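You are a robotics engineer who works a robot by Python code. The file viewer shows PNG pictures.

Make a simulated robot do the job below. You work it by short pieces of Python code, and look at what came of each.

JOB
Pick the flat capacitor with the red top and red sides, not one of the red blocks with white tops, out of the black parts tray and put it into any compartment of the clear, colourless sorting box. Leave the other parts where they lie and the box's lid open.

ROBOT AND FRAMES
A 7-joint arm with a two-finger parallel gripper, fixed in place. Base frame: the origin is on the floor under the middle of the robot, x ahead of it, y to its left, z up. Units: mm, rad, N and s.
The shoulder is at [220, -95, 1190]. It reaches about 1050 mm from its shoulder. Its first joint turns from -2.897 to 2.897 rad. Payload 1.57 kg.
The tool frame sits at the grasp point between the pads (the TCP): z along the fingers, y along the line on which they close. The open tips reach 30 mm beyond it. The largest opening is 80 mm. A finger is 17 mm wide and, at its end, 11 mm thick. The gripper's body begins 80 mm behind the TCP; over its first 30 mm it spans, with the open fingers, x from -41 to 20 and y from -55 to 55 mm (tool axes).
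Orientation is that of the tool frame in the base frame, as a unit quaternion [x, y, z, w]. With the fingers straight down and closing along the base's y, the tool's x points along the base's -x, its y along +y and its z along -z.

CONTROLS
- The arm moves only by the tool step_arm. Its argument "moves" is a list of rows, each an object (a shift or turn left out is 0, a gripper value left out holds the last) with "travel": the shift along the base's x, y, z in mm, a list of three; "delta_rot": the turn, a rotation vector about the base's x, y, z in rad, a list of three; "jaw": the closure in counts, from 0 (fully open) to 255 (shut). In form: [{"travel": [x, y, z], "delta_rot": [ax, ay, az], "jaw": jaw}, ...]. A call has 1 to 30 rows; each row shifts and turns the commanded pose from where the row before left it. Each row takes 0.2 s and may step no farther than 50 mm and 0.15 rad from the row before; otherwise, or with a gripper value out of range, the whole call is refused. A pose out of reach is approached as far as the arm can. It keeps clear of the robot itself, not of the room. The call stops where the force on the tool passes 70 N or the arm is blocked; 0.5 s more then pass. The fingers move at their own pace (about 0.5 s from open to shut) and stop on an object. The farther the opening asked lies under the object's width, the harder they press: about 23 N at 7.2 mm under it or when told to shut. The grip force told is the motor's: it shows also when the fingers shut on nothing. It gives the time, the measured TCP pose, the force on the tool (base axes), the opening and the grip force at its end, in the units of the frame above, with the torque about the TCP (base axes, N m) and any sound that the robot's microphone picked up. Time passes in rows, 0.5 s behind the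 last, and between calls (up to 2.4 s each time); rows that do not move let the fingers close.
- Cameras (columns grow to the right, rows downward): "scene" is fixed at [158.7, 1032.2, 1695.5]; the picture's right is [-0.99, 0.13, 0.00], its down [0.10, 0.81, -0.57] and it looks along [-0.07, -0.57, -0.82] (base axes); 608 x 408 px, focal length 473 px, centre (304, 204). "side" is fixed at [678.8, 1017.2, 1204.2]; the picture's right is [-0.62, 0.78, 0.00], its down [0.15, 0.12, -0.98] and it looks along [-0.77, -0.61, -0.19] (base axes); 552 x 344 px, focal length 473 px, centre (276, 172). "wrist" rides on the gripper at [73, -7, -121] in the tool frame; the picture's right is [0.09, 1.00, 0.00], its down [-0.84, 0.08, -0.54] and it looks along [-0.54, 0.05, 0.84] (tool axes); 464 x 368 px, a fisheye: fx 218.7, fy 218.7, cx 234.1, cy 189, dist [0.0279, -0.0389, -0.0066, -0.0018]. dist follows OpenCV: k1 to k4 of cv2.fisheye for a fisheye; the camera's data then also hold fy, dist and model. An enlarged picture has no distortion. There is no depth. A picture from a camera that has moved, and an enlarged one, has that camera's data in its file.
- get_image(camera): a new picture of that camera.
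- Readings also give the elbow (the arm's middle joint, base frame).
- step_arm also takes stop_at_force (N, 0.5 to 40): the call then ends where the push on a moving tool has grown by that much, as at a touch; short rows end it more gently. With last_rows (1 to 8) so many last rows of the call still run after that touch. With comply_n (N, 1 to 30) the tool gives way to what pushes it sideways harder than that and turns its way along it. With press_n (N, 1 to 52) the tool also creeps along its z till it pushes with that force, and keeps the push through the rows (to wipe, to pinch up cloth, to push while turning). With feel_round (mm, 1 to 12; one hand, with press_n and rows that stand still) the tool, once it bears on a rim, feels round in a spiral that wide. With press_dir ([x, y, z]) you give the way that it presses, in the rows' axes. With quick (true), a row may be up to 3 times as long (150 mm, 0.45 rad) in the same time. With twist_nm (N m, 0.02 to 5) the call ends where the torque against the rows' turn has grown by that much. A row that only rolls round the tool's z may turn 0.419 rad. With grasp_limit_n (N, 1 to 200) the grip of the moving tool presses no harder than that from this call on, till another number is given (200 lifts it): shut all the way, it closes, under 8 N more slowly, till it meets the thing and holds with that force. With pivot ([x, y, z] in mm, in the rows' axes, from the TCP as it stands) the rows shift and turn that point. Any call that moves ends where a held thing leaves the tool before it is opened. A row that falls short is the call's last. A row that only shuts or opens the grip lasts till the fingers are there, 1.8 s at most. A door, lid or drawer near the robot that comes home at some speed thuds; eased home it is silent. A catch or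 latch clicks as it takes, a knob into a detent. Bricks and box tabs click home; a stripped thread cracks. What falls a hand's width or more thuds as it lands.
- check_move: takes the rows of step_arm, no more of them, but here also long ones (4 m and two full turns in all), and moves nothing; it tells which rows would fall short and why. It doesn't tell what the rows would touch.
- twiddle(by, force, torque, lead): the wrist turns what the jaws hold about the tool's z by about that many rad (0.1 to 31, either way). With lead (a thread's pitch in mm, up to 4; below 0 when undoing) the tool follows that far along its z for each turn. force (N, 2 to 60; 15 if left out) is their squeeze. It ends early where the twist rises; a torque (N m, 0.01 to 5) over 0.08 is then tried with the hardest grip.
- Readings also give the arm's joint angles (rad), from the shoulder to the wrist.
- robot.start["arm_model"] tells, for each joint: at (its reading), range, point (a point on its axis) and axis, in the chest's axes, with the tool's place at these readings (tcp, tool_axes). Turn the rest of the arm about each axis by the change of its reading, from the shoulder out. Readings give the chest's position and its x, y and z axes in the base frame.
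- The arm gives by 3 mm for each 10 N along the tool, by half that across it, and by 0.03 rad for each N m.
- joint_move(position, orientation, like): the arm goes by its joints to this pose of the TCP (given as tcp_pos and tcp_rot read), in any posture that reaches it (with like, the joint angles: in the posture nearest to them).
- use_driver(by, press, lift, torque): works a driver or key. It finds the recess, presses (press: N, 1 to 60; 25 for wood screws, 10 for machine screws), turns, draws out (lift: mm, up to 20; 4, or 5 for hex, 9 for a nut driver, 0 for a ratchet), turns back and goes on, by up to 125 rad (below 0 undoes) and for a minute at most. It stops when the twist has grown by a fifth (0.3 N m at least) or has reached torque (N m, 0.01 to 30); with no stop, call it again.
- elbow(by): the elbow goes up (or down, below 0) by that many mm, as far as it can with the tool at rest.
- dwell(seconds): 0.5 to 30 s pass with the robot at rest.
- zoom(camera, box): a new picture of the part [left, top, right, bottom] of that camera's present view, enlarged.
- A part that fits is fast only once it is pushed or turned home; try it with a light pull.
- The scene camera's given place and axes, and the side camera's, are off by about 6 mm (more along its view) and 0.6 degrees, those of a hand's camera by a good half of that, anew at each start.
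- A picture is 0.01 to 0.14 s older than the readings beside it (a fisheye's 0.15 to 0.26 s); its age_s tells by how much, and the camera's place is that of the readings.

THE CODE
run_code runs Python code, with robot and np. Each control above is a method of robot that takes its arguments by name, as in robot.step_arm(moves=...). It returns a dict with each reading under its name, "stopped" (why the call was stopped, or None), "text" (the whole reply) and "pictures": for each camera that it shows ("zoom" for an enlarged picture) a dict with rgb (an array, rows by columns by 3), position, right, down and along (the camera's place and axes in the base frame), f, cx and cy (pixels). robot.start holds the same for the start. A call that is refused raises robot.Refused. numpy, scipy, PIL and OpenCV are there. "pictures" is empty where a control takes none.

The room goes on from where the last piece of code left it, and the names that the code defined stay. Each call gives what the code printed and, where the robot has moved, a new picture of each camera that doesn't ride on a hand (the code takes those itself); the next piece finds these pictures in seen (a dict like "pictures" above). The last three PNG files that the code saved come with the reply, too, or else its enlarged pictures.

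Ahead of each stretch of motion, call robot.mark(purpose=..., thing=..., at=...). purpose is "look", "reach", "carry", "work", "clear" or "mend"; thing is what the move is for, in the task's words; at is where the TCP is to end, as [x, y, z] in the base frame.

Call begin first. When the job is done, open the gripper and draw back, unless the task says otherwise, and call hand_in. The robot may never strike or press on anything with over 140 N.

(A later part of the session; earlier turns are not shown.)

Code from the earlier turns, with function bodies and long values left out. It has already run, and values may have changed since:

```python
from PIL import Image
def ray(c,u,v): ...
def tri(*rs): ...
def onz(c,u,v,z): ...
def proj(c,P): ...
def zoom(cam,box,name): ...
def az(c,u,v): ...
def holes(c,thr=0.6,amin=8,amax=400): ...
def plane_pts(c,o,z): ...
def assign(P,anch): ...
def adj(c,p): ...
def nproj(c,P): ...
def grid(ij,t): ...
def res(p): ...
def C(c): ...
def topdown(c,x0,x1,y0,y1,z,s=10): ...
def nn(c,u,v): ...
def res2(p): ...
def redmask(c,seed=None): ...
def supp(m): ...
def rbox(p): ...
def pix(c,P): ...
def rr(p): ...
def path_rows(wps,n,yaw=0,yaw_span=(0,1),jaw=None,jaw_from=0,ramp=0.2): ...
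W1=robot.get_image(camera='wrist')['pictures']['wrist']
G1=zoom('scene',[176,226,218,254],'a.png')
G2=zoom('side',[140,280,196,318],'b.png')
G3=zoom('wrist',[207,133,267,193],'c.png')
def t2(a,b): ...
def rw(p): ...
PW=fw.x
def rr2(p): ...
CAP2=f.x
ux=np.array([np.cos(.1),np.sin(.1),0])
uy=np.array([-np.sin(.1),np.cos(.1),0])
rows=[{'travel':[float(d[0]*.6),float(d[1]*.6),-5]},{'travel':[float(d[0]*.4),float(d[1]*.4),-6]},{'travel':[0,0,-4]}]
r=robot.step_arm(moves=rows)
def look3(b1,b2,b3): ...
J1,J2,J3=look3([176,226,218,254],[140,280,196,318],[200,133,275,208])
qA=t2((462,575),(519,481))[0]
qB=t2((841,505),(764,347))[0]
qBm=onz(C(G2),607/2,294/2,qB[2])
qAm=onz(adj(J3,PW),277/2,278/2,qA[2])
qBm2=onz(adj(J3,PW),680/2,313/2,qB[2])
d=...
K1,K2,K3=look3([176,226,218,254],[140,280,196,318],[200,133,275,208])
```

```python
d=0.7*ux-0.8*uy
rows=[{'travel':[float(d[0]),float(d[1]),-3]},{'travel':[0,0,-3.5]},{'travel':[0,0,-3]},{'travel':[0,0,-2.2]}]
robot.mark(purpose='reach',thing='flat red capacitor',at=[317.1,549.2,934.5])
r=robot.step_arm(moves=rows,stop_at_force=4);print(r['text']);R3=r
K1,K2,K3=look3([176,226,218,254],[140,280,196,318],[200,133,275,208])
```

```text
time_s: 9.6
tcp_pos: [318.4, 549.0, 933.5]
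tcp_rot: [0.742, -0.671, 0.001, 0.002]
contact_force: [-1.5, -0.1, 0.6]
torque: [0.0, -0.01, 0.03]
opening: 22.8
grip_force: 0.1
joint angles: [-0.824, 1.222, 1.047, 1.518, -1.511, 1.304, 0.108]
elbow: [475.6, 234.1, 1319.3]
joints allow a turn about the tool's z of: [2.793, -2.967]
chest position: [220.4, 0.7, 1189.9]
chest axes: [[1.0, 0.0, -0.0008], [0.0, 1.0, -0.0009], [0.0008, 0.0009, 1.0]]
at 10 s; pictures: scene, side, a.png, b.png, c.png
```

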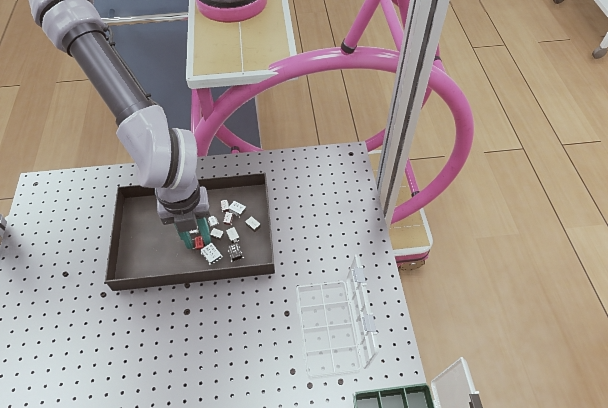

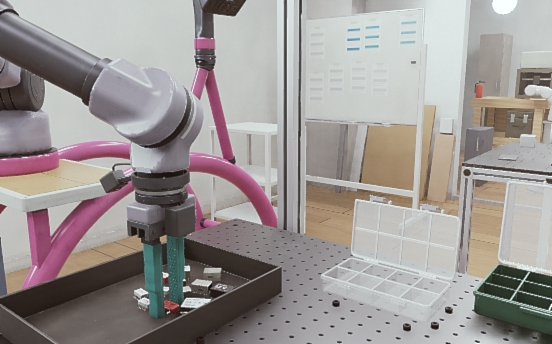

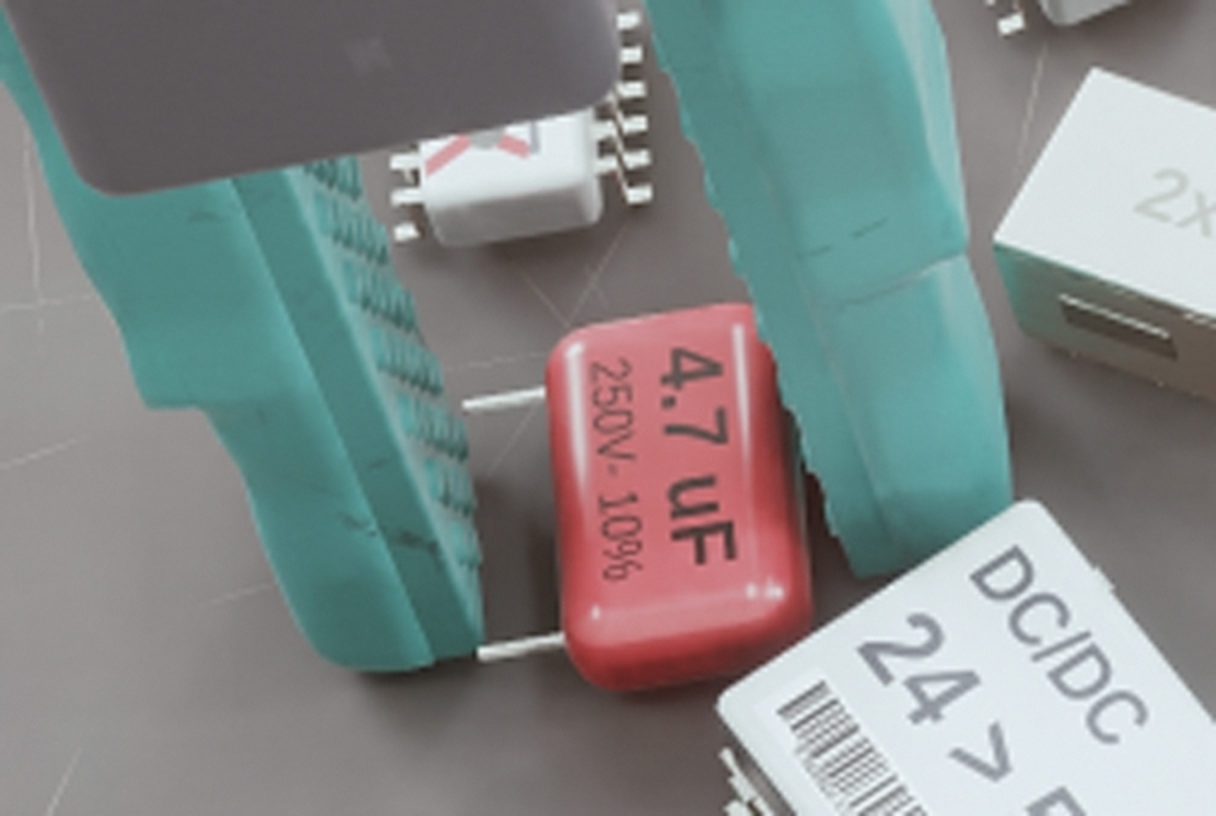

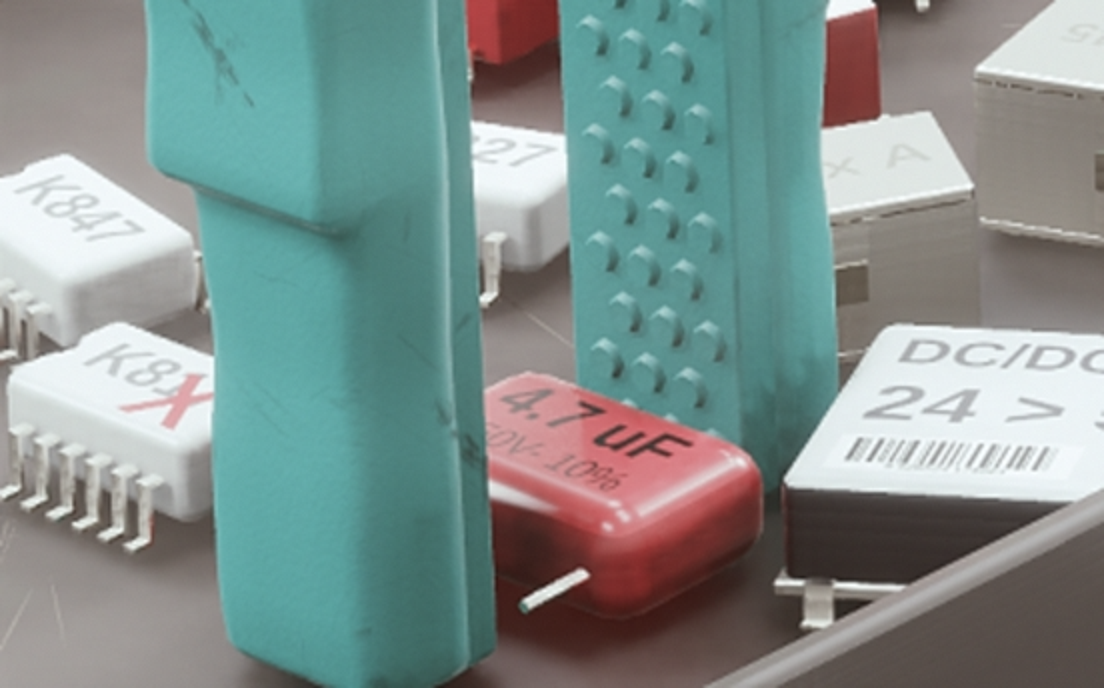

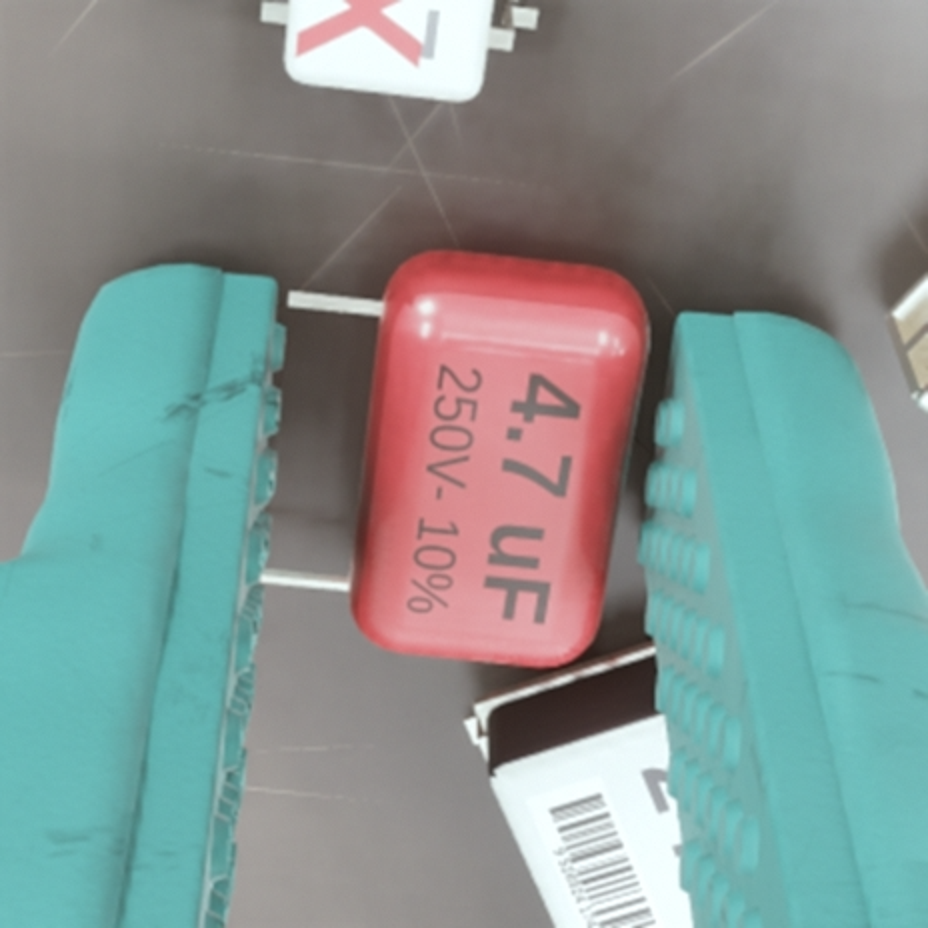

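```python
kA=t2((484,648),(496,651));print(kA)
kl2=t2((479,655),(523,608))[0];kr2=t2((564,638),(587,574))[0]
kl1=onz(C(G1),464/2,407/2,906.1);kr1=onz(C(G1),546/2,394/2,906.05)
for n,P in dict(A=kA[0],l1=kl1,l2=kl2,r1=kr1,r2=kr2,B=onz(C(G1),857/2,578/2,kA[0][2])).items():
    d=P-CAP2[:3];print(n,P,round(d@ux,2),round(d@uy,2),round(d[2],2))
```

```text
(array([332.057, 557.212, 901.924]), [0.2, 0.2])
A [332.057 557.212 901.924] 12.98 6.95 -4.3
l1 [332.701 541.198 906.1  ] 12.02 -9.05 -0.12
l2 [331.583 559.983 905.884] 12.79 9.76 -0.34
r1 [327.282 540.816 906.05 ] 6.59 -8.88 -0.17
r2 [325.868 559.686 906.114] 7.07 10.03 -0.11
B [307.336 555.058 901.924] -11.83 7.28 -4.3
at 10 s; pictures: none, as the robot has not moved
```

```python
d=1.2*uy
robot.mark(purpose='reach',thing='flat red capacitor',at=[318.2,550.2,934.3])
r=robot.step_arm(moves=[{'travel':[float(d[0]),float(d[1]),0.5]}]);print(r['text']);R4=r
K1,K2,K3=look3([176,226,218,254],[140,280,196,318],[200,133,275,208])
```

```text
time_s: 10.2
tcp_pos: [317.7, 549.7, 934.3]
tcp_rot: [0.741, -0.671, 0.001, 0.002]
contact_force: [0.3, -0.2, 1.1]
torque: [-0.03, -0.01, 0.0]
opening: 23.0
grip_force: 0.2
joint angles: [-0.827, 1.223, 1.045, 1.511, -1.51, 1.306, 0.105]
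elbow: [475.7, 234.2, 1320.5]
joints allow a turn about the tool's z of: [4.887, -2.967]
chest position: [220.5, 0.8, 1189.8]
chest axes: [[1.0, 0.0, -0.0008], [0.0, 1.0, -0.0009], [0.0008, 0.0009, 1.0]]
at 10 s; pictures: scene, side, a.png, b.png, c.png
```

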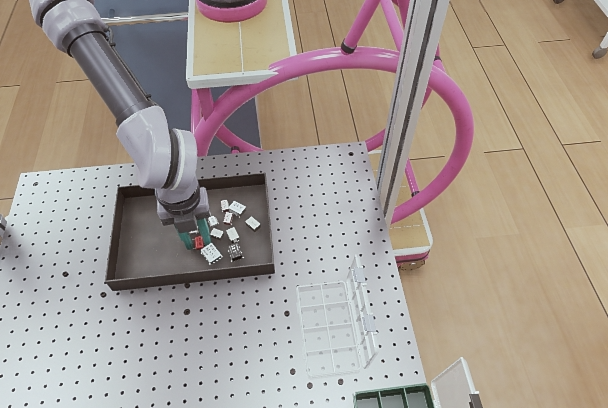

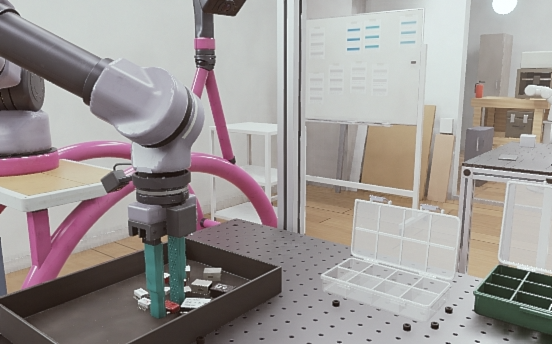

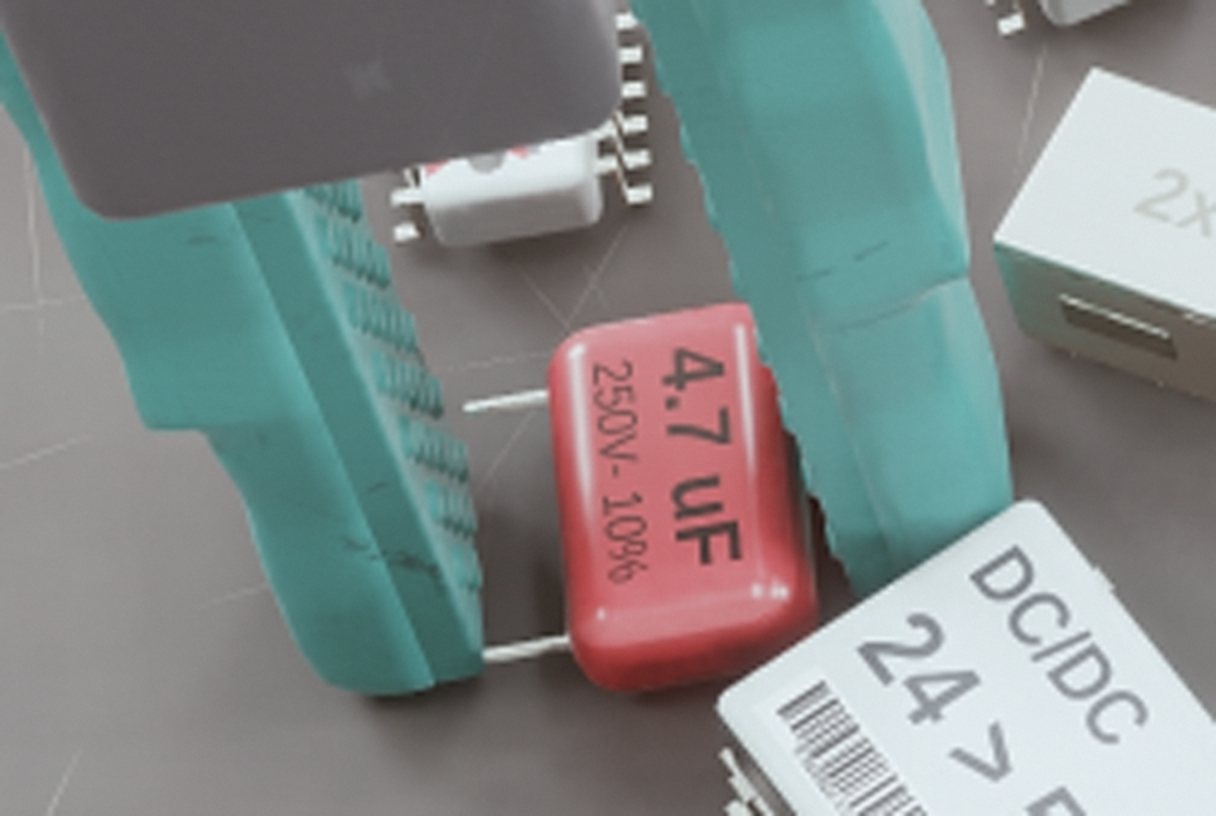

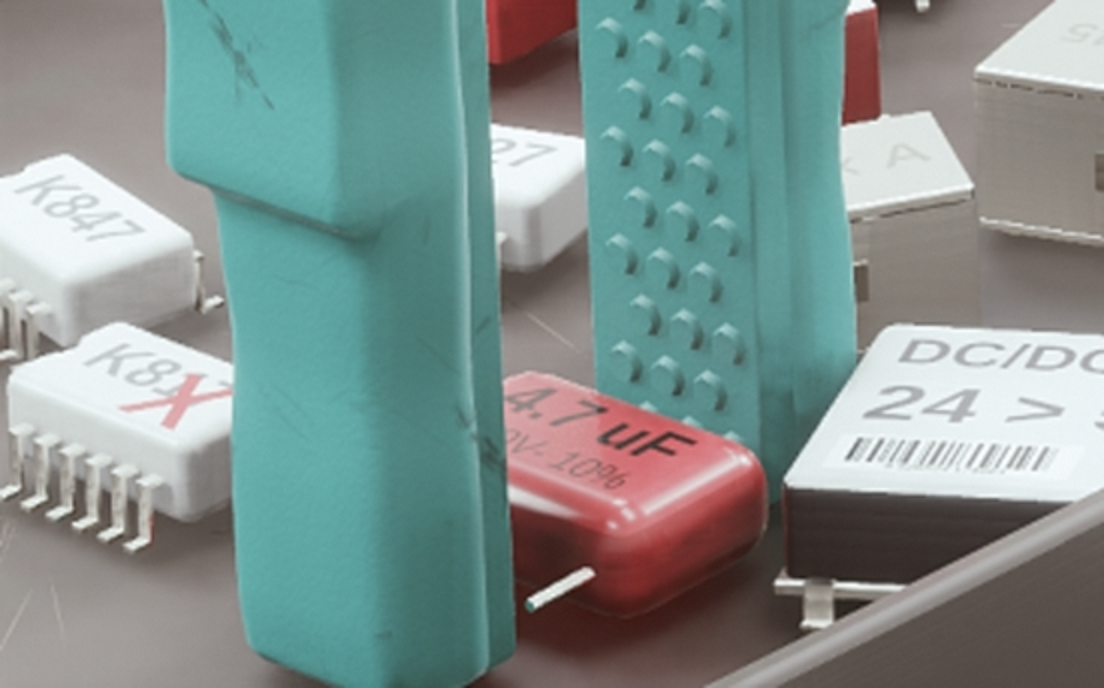

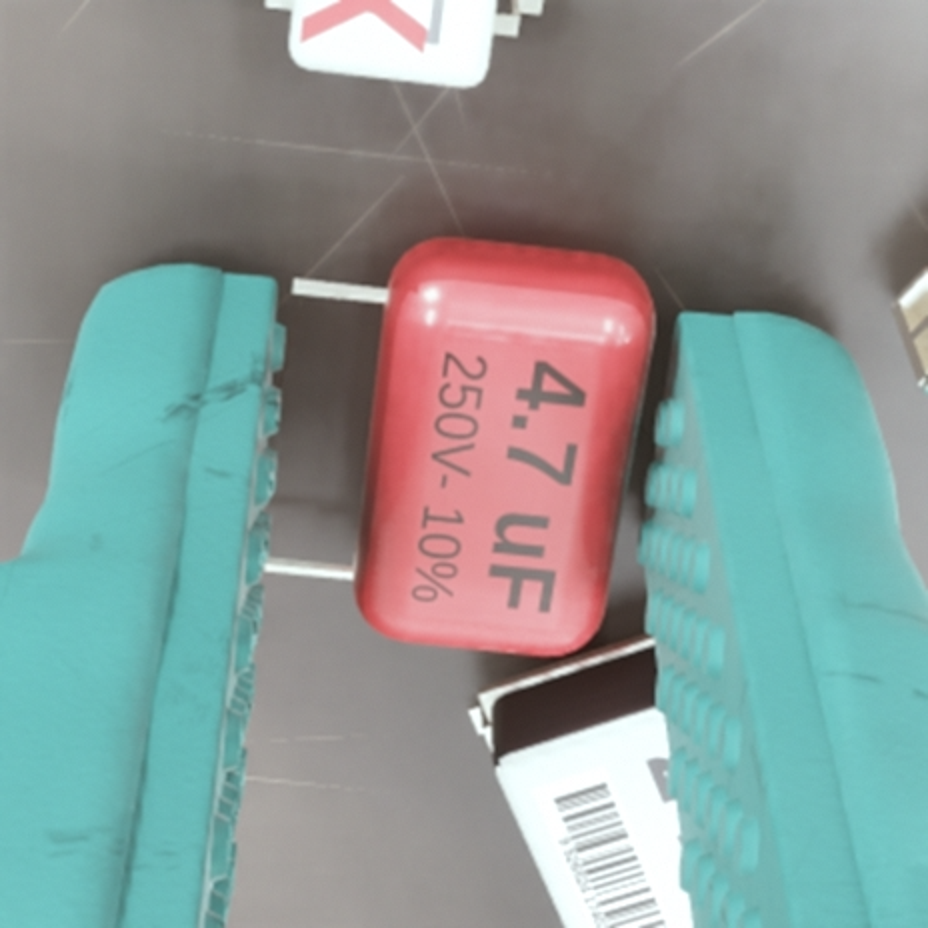

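```python
robot.mark(purpose='reach',thing='flat red capacitor',at=[318.0,550.0,934.3])
r=robot.step_arm(moves=[{'jaw':255}],grasp_limit_n=9);print(r['text']);R5=r
K1,K2,K3=look3([176,226,218,254],[140,283,196,321],[200,133,275,208])
```

```text
time_s: 11.2
tcp_pos: [317.8, 549.3, 934.6]
tcp_rot: [0.741, -0.671, 0.0, 0.0]
contact_force: [-0.3, 0.1, 0.2]
mean force: [0.14, 0.04, 0.24]
torque: [0.01, -0.02, -0.01]
opening: 20.6
grip_force: 8.9
joint angles: [-0.826, 1.222, 1.047, 1.515, -1.508, 1.302, 0.108]
elbow: [474.2, 234.3, 1316.7]
joints allow a turn about the tool's z of: [4.887, -2.967]
chest position: [220.5, 0.7, 1189.8]
chest axes: [[1.0, 0.0, -0.0008], [0.0, 1.0, -0.0009], [0.0008, 0.0009, 1.0]]
at 11 s; pictures: scene, side, a.png, b.png, c.png
```

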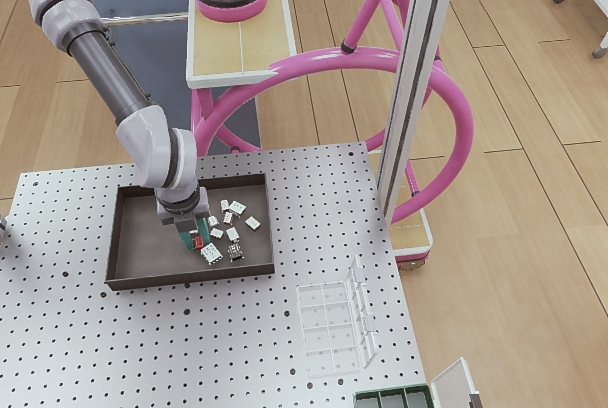

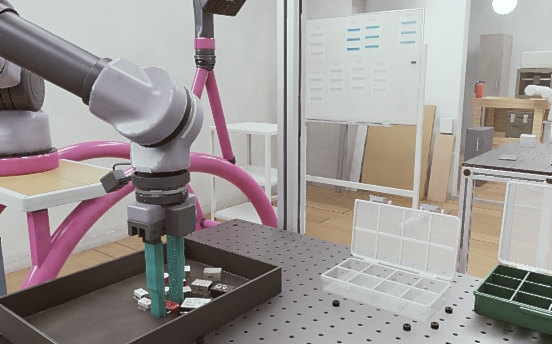

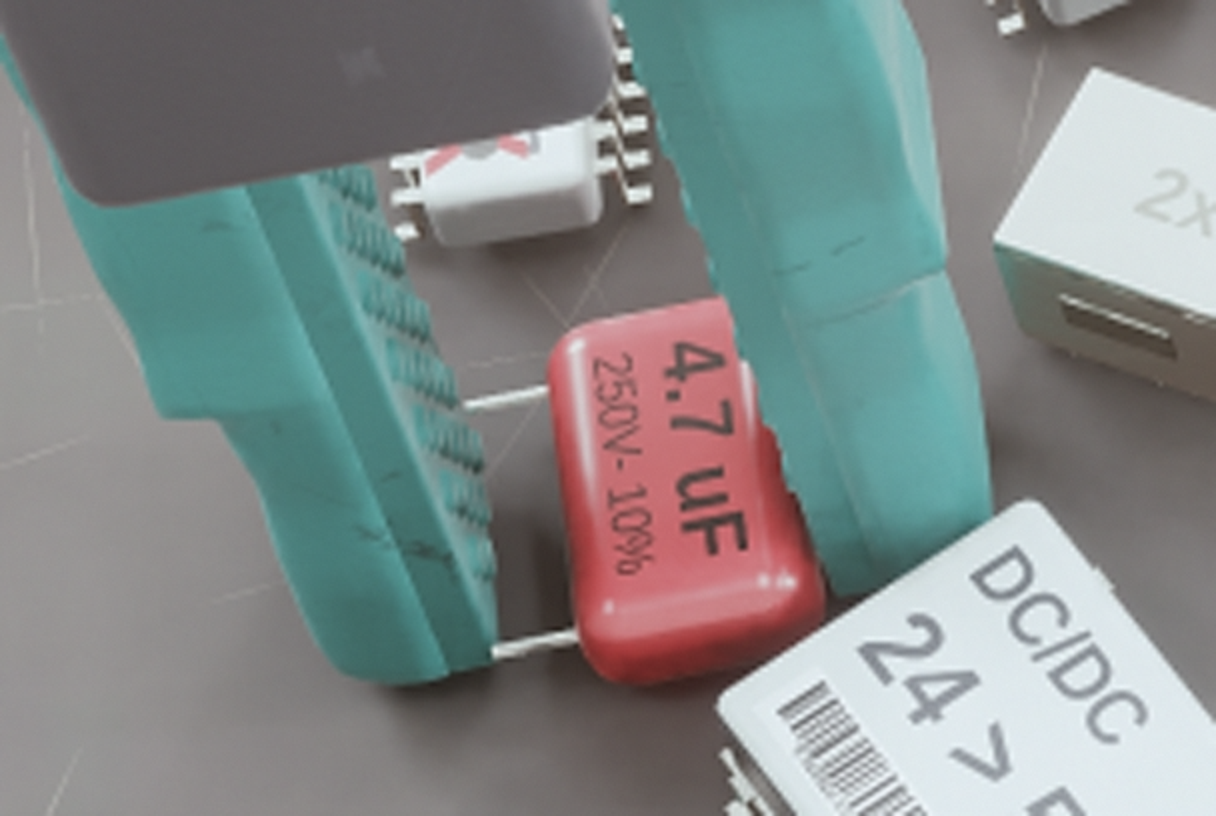

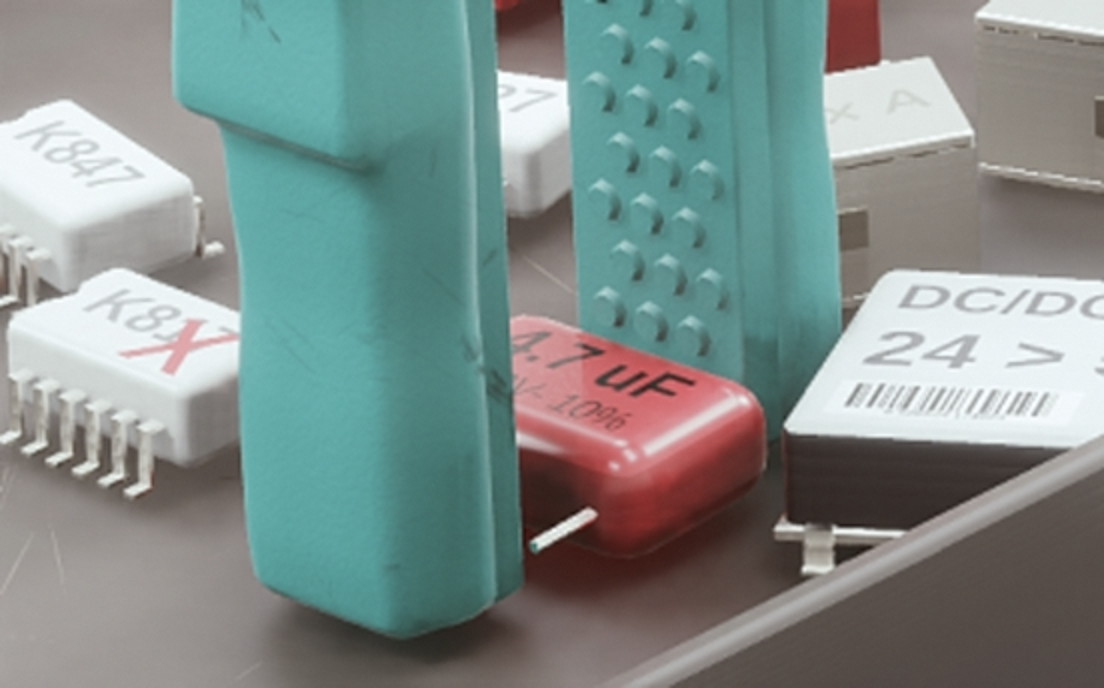

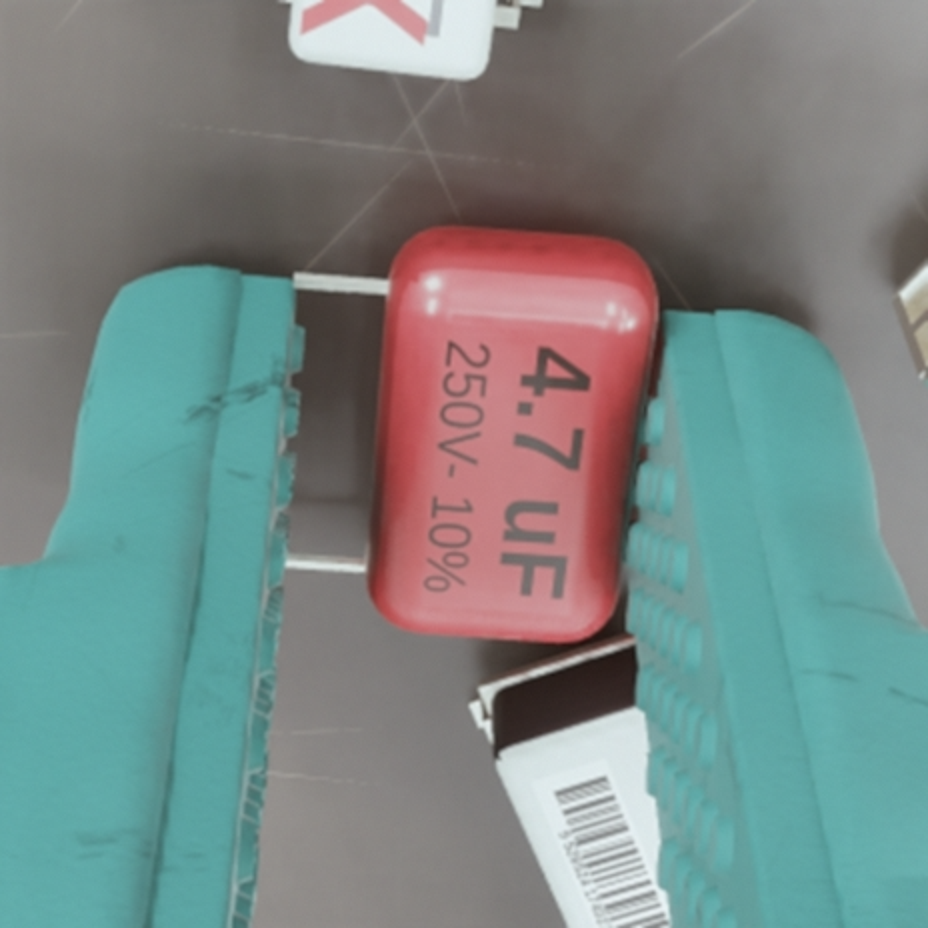

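```python
P0=np.array([317.4,551.3,933.8]);P1=np.array([118.0,691.0,966.0])
rows,Q=path_rows([P0,P0+[0,0,24],[296,566,992],[215,623,1003],[138,677,992],P1],20,np.radians(-5.3),(0.3,0.85),ramp=0.35)
print(Q)
c=robot.check_move(moves=rows)['text'];print(c)
if 'every row' in c:
    robot.mark(purpose='carry',thing='flat red capacitor',at=[118,691,955])
    r=robot.step_arm(moves=rows);print(r['text']);R6=r
    L1,L2,L3=look3([282,268,342,308],[312,244,392,294],[185,110,290,215])
```

```text
[[ 317.4    551.3    933.8  ]
 [ 317.4    551.3    935.449]
 [ 317.4    551.3    940.395]
 [ 317.4    551.3    948.639]
 [ 317.264  551.393  960.173]
 [ 312.693  554.521  973.822]
 [ 302.799  561.311  987.315]
 [ 286.543  572.584  994.896]
 [ 267.927  585.664  998.762]
 [ 249.178  598.898 1001.217]
 [ 230.357  612.186 1002.62 ]
 [ 211.485  625.469 1002.976]
 [ 192.607  638.72  1002.103]
 [ 173.785  651.922 1000.061]
 [ 156.414  664.099  997.018]
 [ 141.883  674.28   993.276]
 [ 131.106  681.828  986.898]
 [ 124.886  686.182  978.228]
 [ 121.002  688.9    971.484]
 [ 118.75   690.475  967.371]
 [ 118.     691.     966.   ]]
every row is in reach
time_s: 15.6
tcp_pos: [116.8, 689.8, 966.3]
tcp_rot: [0.711, -0.703, -0.002, 0.0]
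contact_force: [0.8, 0.4, 0.0]
torque: [0.02, 0.0, -0.03]
opening: 20.6
grip_force: 9.1
joint angles: [-1.401, 1.356, 0.977, 0.777, -1.457, 1.59, -0.01]
elbow: [260.6, 333.2, 1261.2]
joints allow a turn about the tool's z of: [2.967, -2.967]
chest position: [220.2, 1.2, 1189.9]
chest axes: [[1.0, 0.0, -0.0006], [0.0, 1.0, -0.0012], [0.0006, 0.0012, 1.0]]
at 16 s; pictures: scene, side, a.png, b.png, c.png
```

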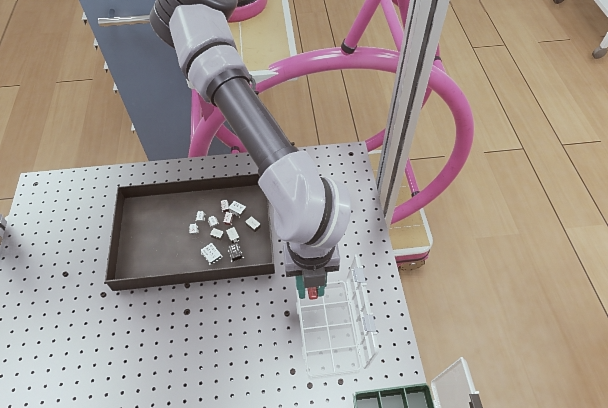

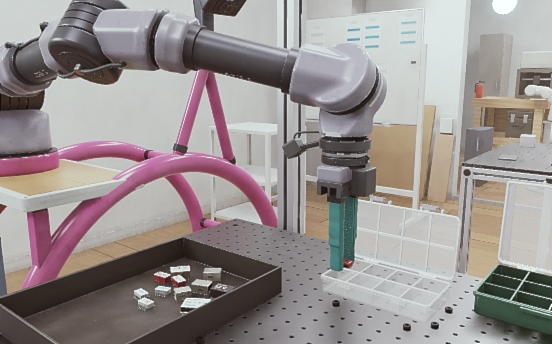

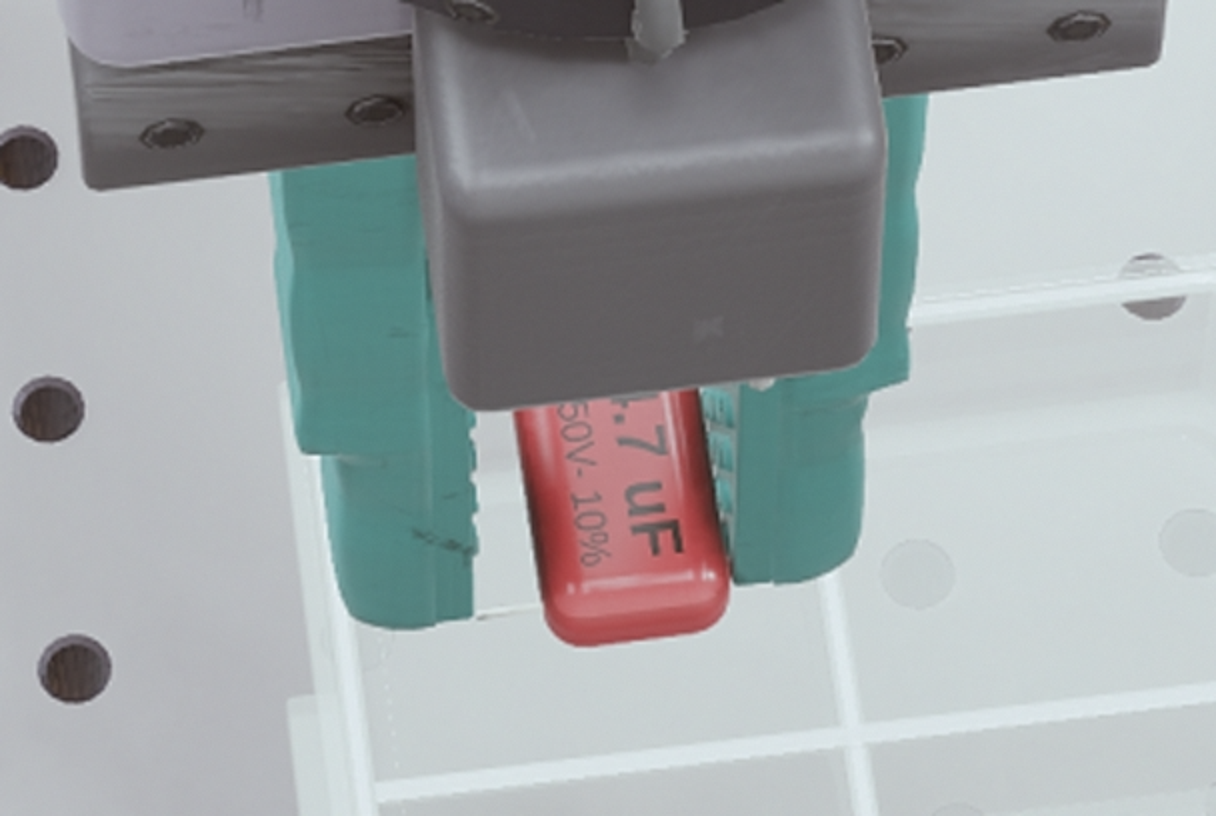

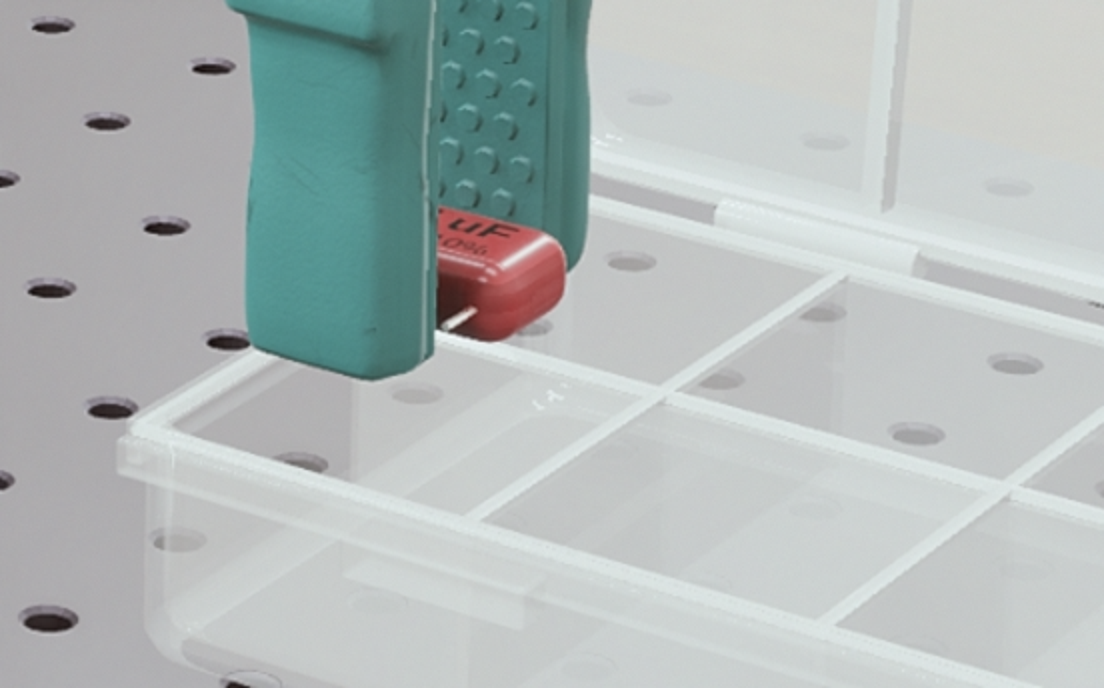

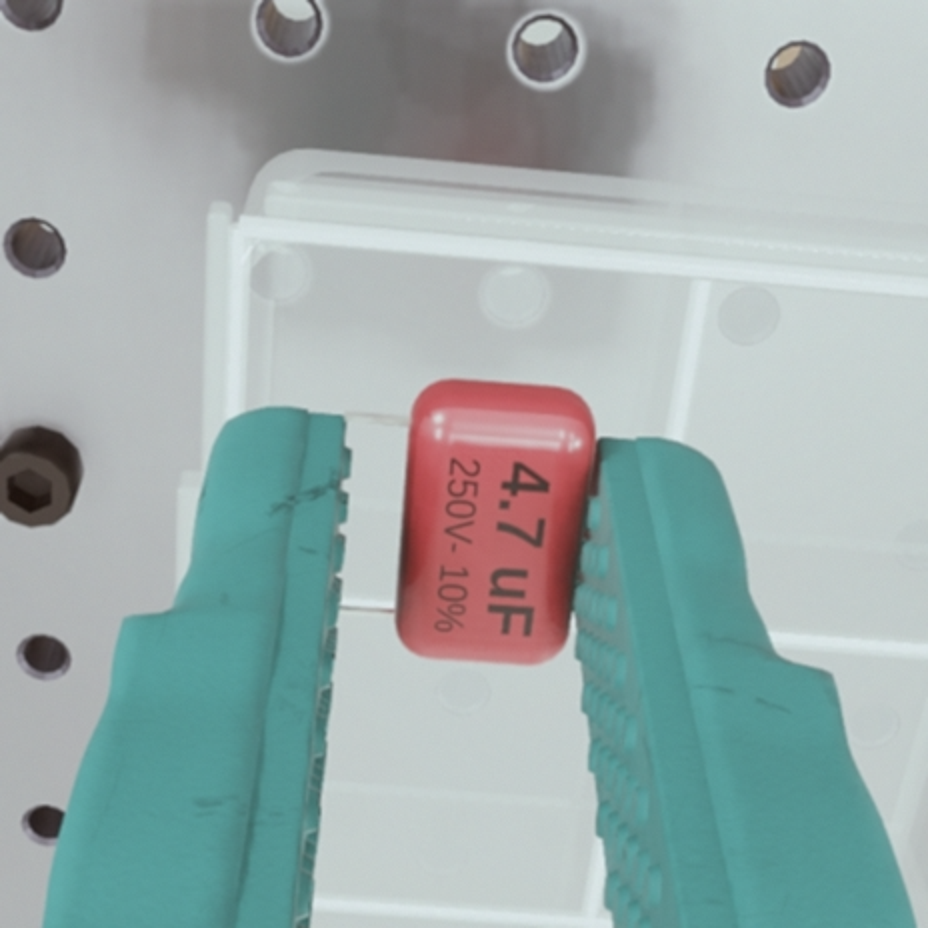

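```python
def t3(a,b): return tri(ray(C(L1),a[0]/2,a[1]/2),ray(C(L2),b[0]/2,b[1]/2))
mA,e=t3((473,617),(434,353));print('A+',mA,e)
print('B+',onz(C(L1),736/2,585/2,mA[2]))
print('lead2 root',t3((543,611),(473,311)))
print('cross',t3((852,737),(663,393)),'T',t3((366,793),(468,524)))
for n,uv,dz in (('outerA',(337,580),3),('outerB',(860,530),3)): print(n,onz(C(L1),uv[0]/2,uv[1]/2,mA[2]+dz))
print('inner walls',onz(C(L1),375/2,770/2,922.3),onz(C(L1),836/2,715/2,922.3))
```

```text
A+ [130.794 699.414 934.993] [0.1, 0.1]
B+ [108.265 699.28  934.993]
lead2 root (array([125.039, 700.694, 937.923]), [0.2, 0.2])
cross (array([ 99.352, 708.874, 922.551]), [0.0, 0.0]) T (array([141.072, 709.383, 922.935]), [0.3, 0.3])
outerA [141.933 696.099 937.993]
outerB [ 97.383 696.878 937.993]
inner walls [140.141 706.88  922.3  ] [100.411 706.63  922.3  ]
at 16 s; pictures: none, as the robot has not moved
```

```python
robot.mark(purpose='carry',thing='flat red capacitor',at=[118.0,688.8,956.0])
r=robot.step_arm(moves=[{'travel':[0.8,-0.8,-4]},{'travel':[0.4,-0.4,-4]},{'travel':[0,0,-2.4]}],stop_at_force=3);print(r['text'])
M1=zoom('side',[312,244,392,294],'m.png')
if r['stopped'] is None and r['opening']>18:
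    robot.mark(purpose='clear',thing='flat red capacitor',at=[118.0,688.8,956.0])
    r=robot.step_arm(moves=[{'jaw':168}]);print(r['text'])
L1b,L2b,L3b=look3([282,268,342,308],[312,254,392,304],[185,110,290,215])
```

```text
time_s: 16.8
tcp_pos: [118.8, 689.4, 957.2]
tcp_rot: [0.711, -0.703, -0.003, 0.001]
contact_force: [0.5, 0.0, 0.1]
torque: [-0.01, -0.03, -0.02]
opening: 20.6
grip_force: 8.7
joint angles: [-1.396, 1.365, 0.976, 0.787, -1.456, 1.571, 0.003]
elbow: [262.6, 332.3, 1255.2]
joints allow a turn about the tool's z of: [2.967, -2.967]
chest position: [220.2, 1.2, 1189.9]
chest axes: [[1.0, 0.0, -0.0006], [0.0, 1.0, -0.0012], [0.0006, 0.0012, 1.0]]
time_s: 17.6
tcp_pos: [118.3, 689.5, 956.9]
tcp_rot: [0.711, -0.703, -0.002, 0.001]
contact_force: [0.2, 0.4, -0.3]
mean force: [-0.02, -0.03, 0.36]
torque: [0.02, 0.03, 0.02]
opening: 27.4
grip_force: 0.0
joint angles: [-1.398, 1.367, 0.976, 0.784, -1.454, 1.573, 0.0]
elbow: [262.1, 334.3, 1257.9]
joints allow a turn about the tool's z of: [2.967, -2.967]
chest position: [220.2, 1.2, 1189.9]
chest axes: [[1.0, 0.0, -0.0006], [0.0, 1.0, -0.0012], [0.0006, 0.0012, 1.0]]
at 18 s; pictures: scene, side, a.png, b.png, c.png
```

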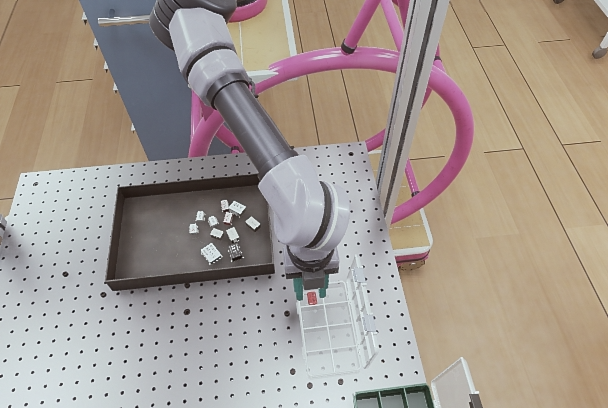

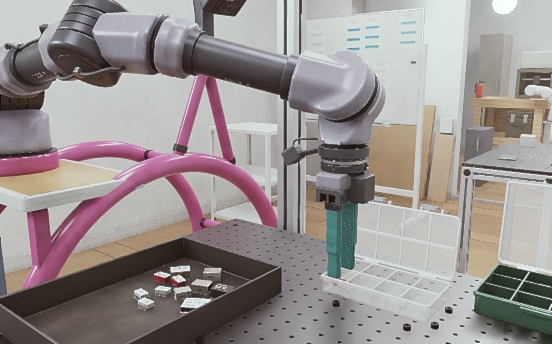

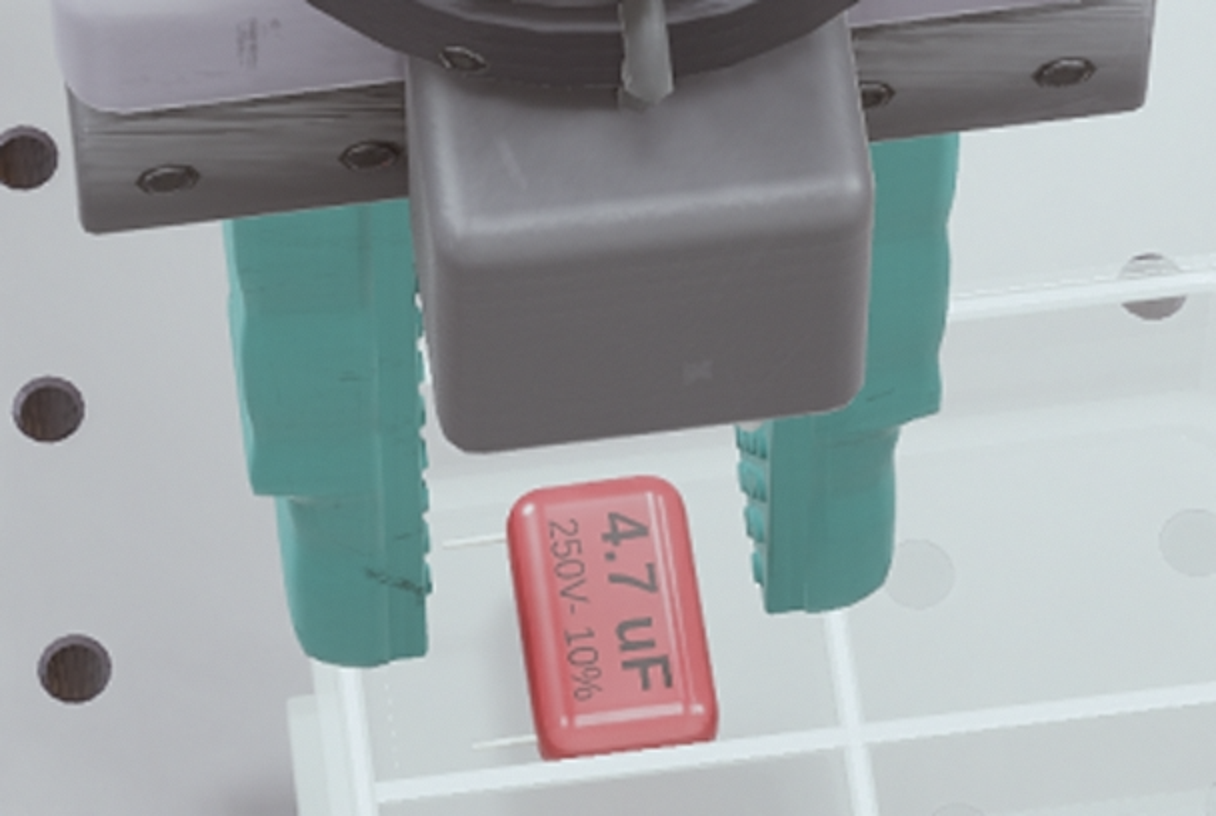

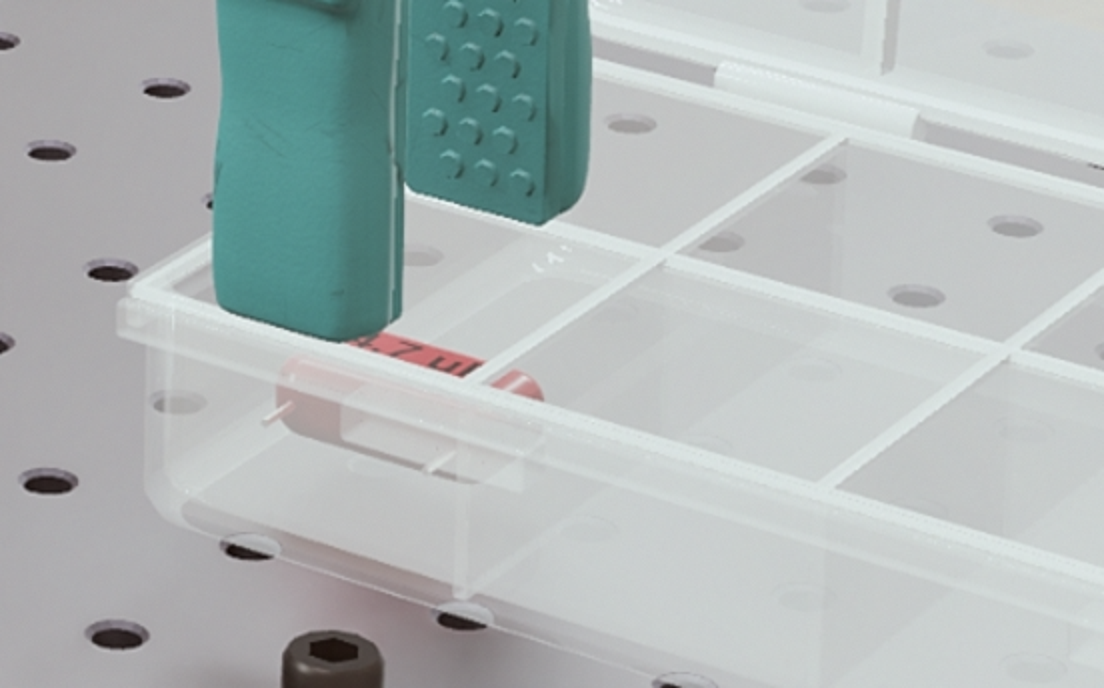

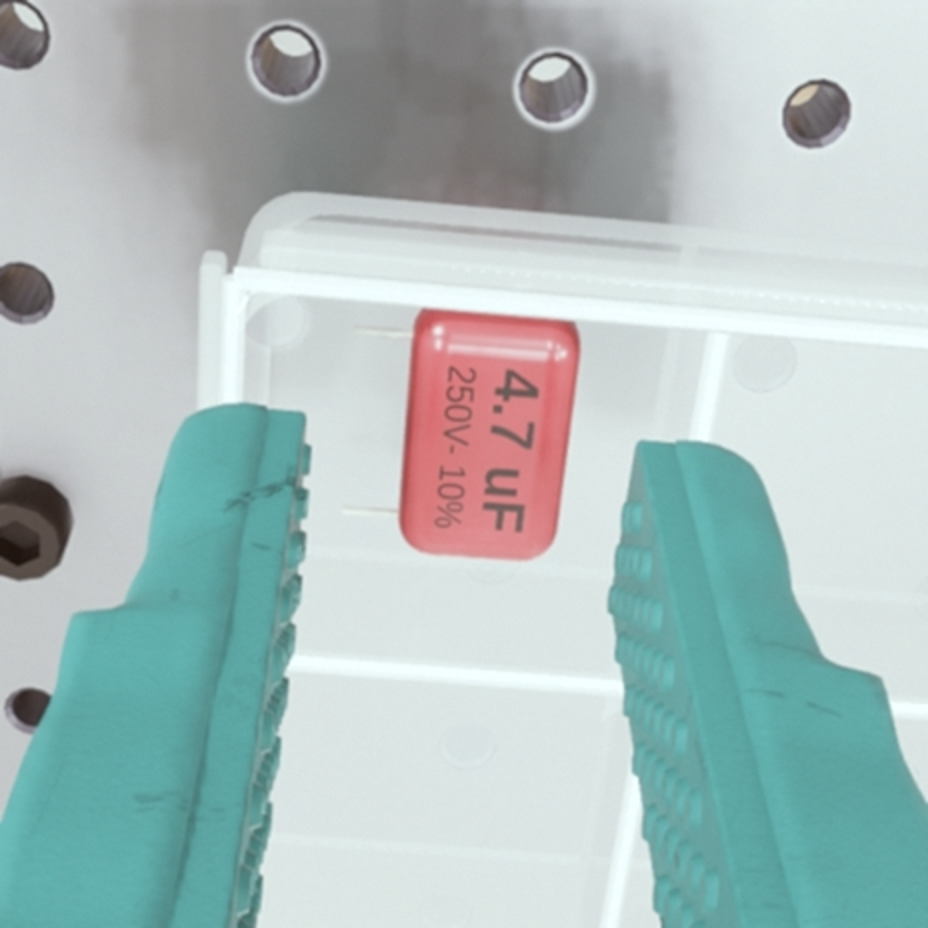

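```python
P0=np.array([119.2,689.8,955.6]);P1=np.array([185,630,1085])
rows,Q=path_rows([P0,P0+[0,0,20],[145,668,1030],P1],9,jaw=0,jaw_from=4,ramp=0.4)
c=robot.check_move(moves=rows)['text'];print(c)
if 'every row' in c:
    robot.mark(purpose='clear',thing='clear sorting box',at=[185,630,1085])
    r=robot.step_arm(moves=rows);print(r['text'])
E1=zoom('scene',[175,190,277,272],'a.png')
E2=zoom('scene',[270,245,420,395],'b.png')
E3=zoom('side',[125,255,240,325],'c.png')
print('lead tip',tri(ray(C(L1b),444/2,544/2),ray(C(L2b),264/2,422/2)))
```

```text
every row is in reach
time_s: 20.0
tcp_pos: [184.6, 629.4, 1085.3]
tcp_rot: [0.71, -0.704, -0.002, 0.002]
contact_force: [-0.4, 0.5, -0.3]
torque: [-0.01, -0.03, 0.0]
opening: 80.1
grip_force: 0.1
joint angles: [-1.145, 1.112, 1.082, 1.143, -1.428, 1.634, 0.037]
elbow: [354.4, 282.4, 1364.6]
joints allow a turn about the tool's z of: [2.967, -2.967]
chest position: [220.3, 1.0, 1189.9]
chest axes: [[1.0, -0.0001, -0.0007], [0.0001, 1.0, -0.0011], [0.0007, 0.0011, 1.0]]
lead tip (array([131.309, 680.126, 907.07 ]), [0.2, 0.2])
at 20 s; pictures: scene, side, a.png, b.png, c.png
```

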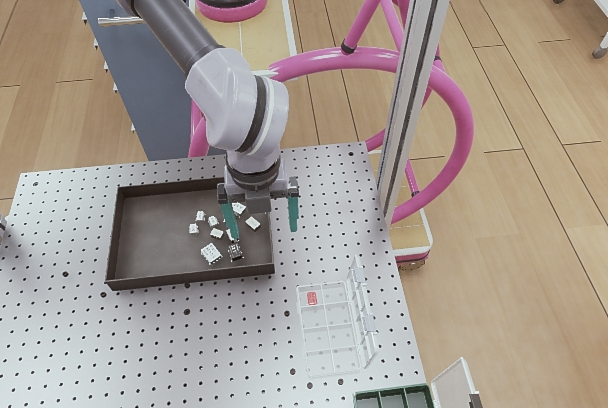

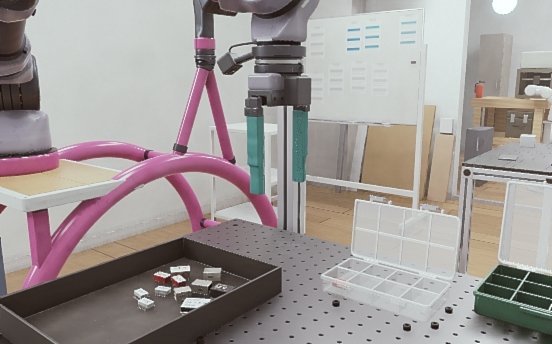

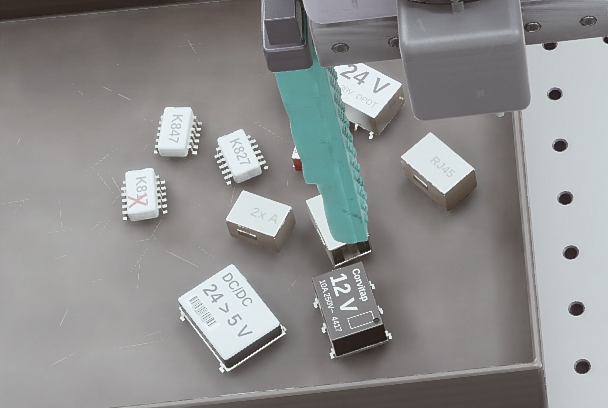

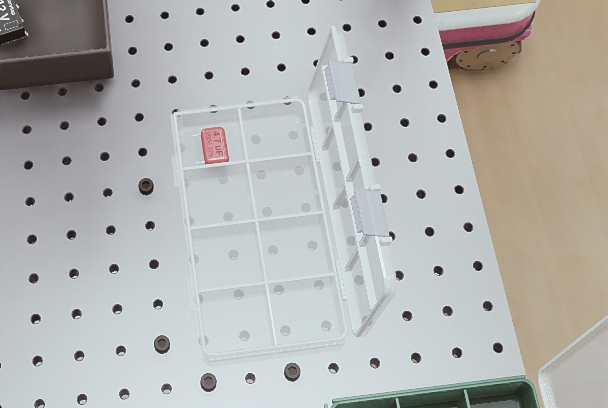

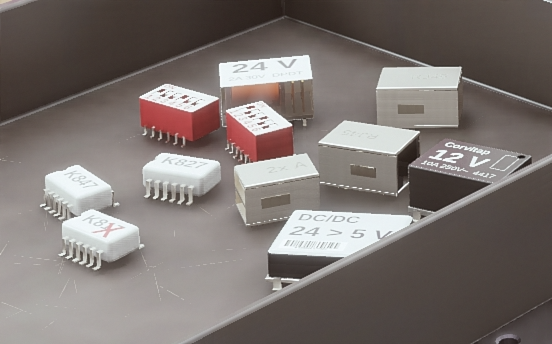

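Request:
hand_in()

```text
Handed in.
```

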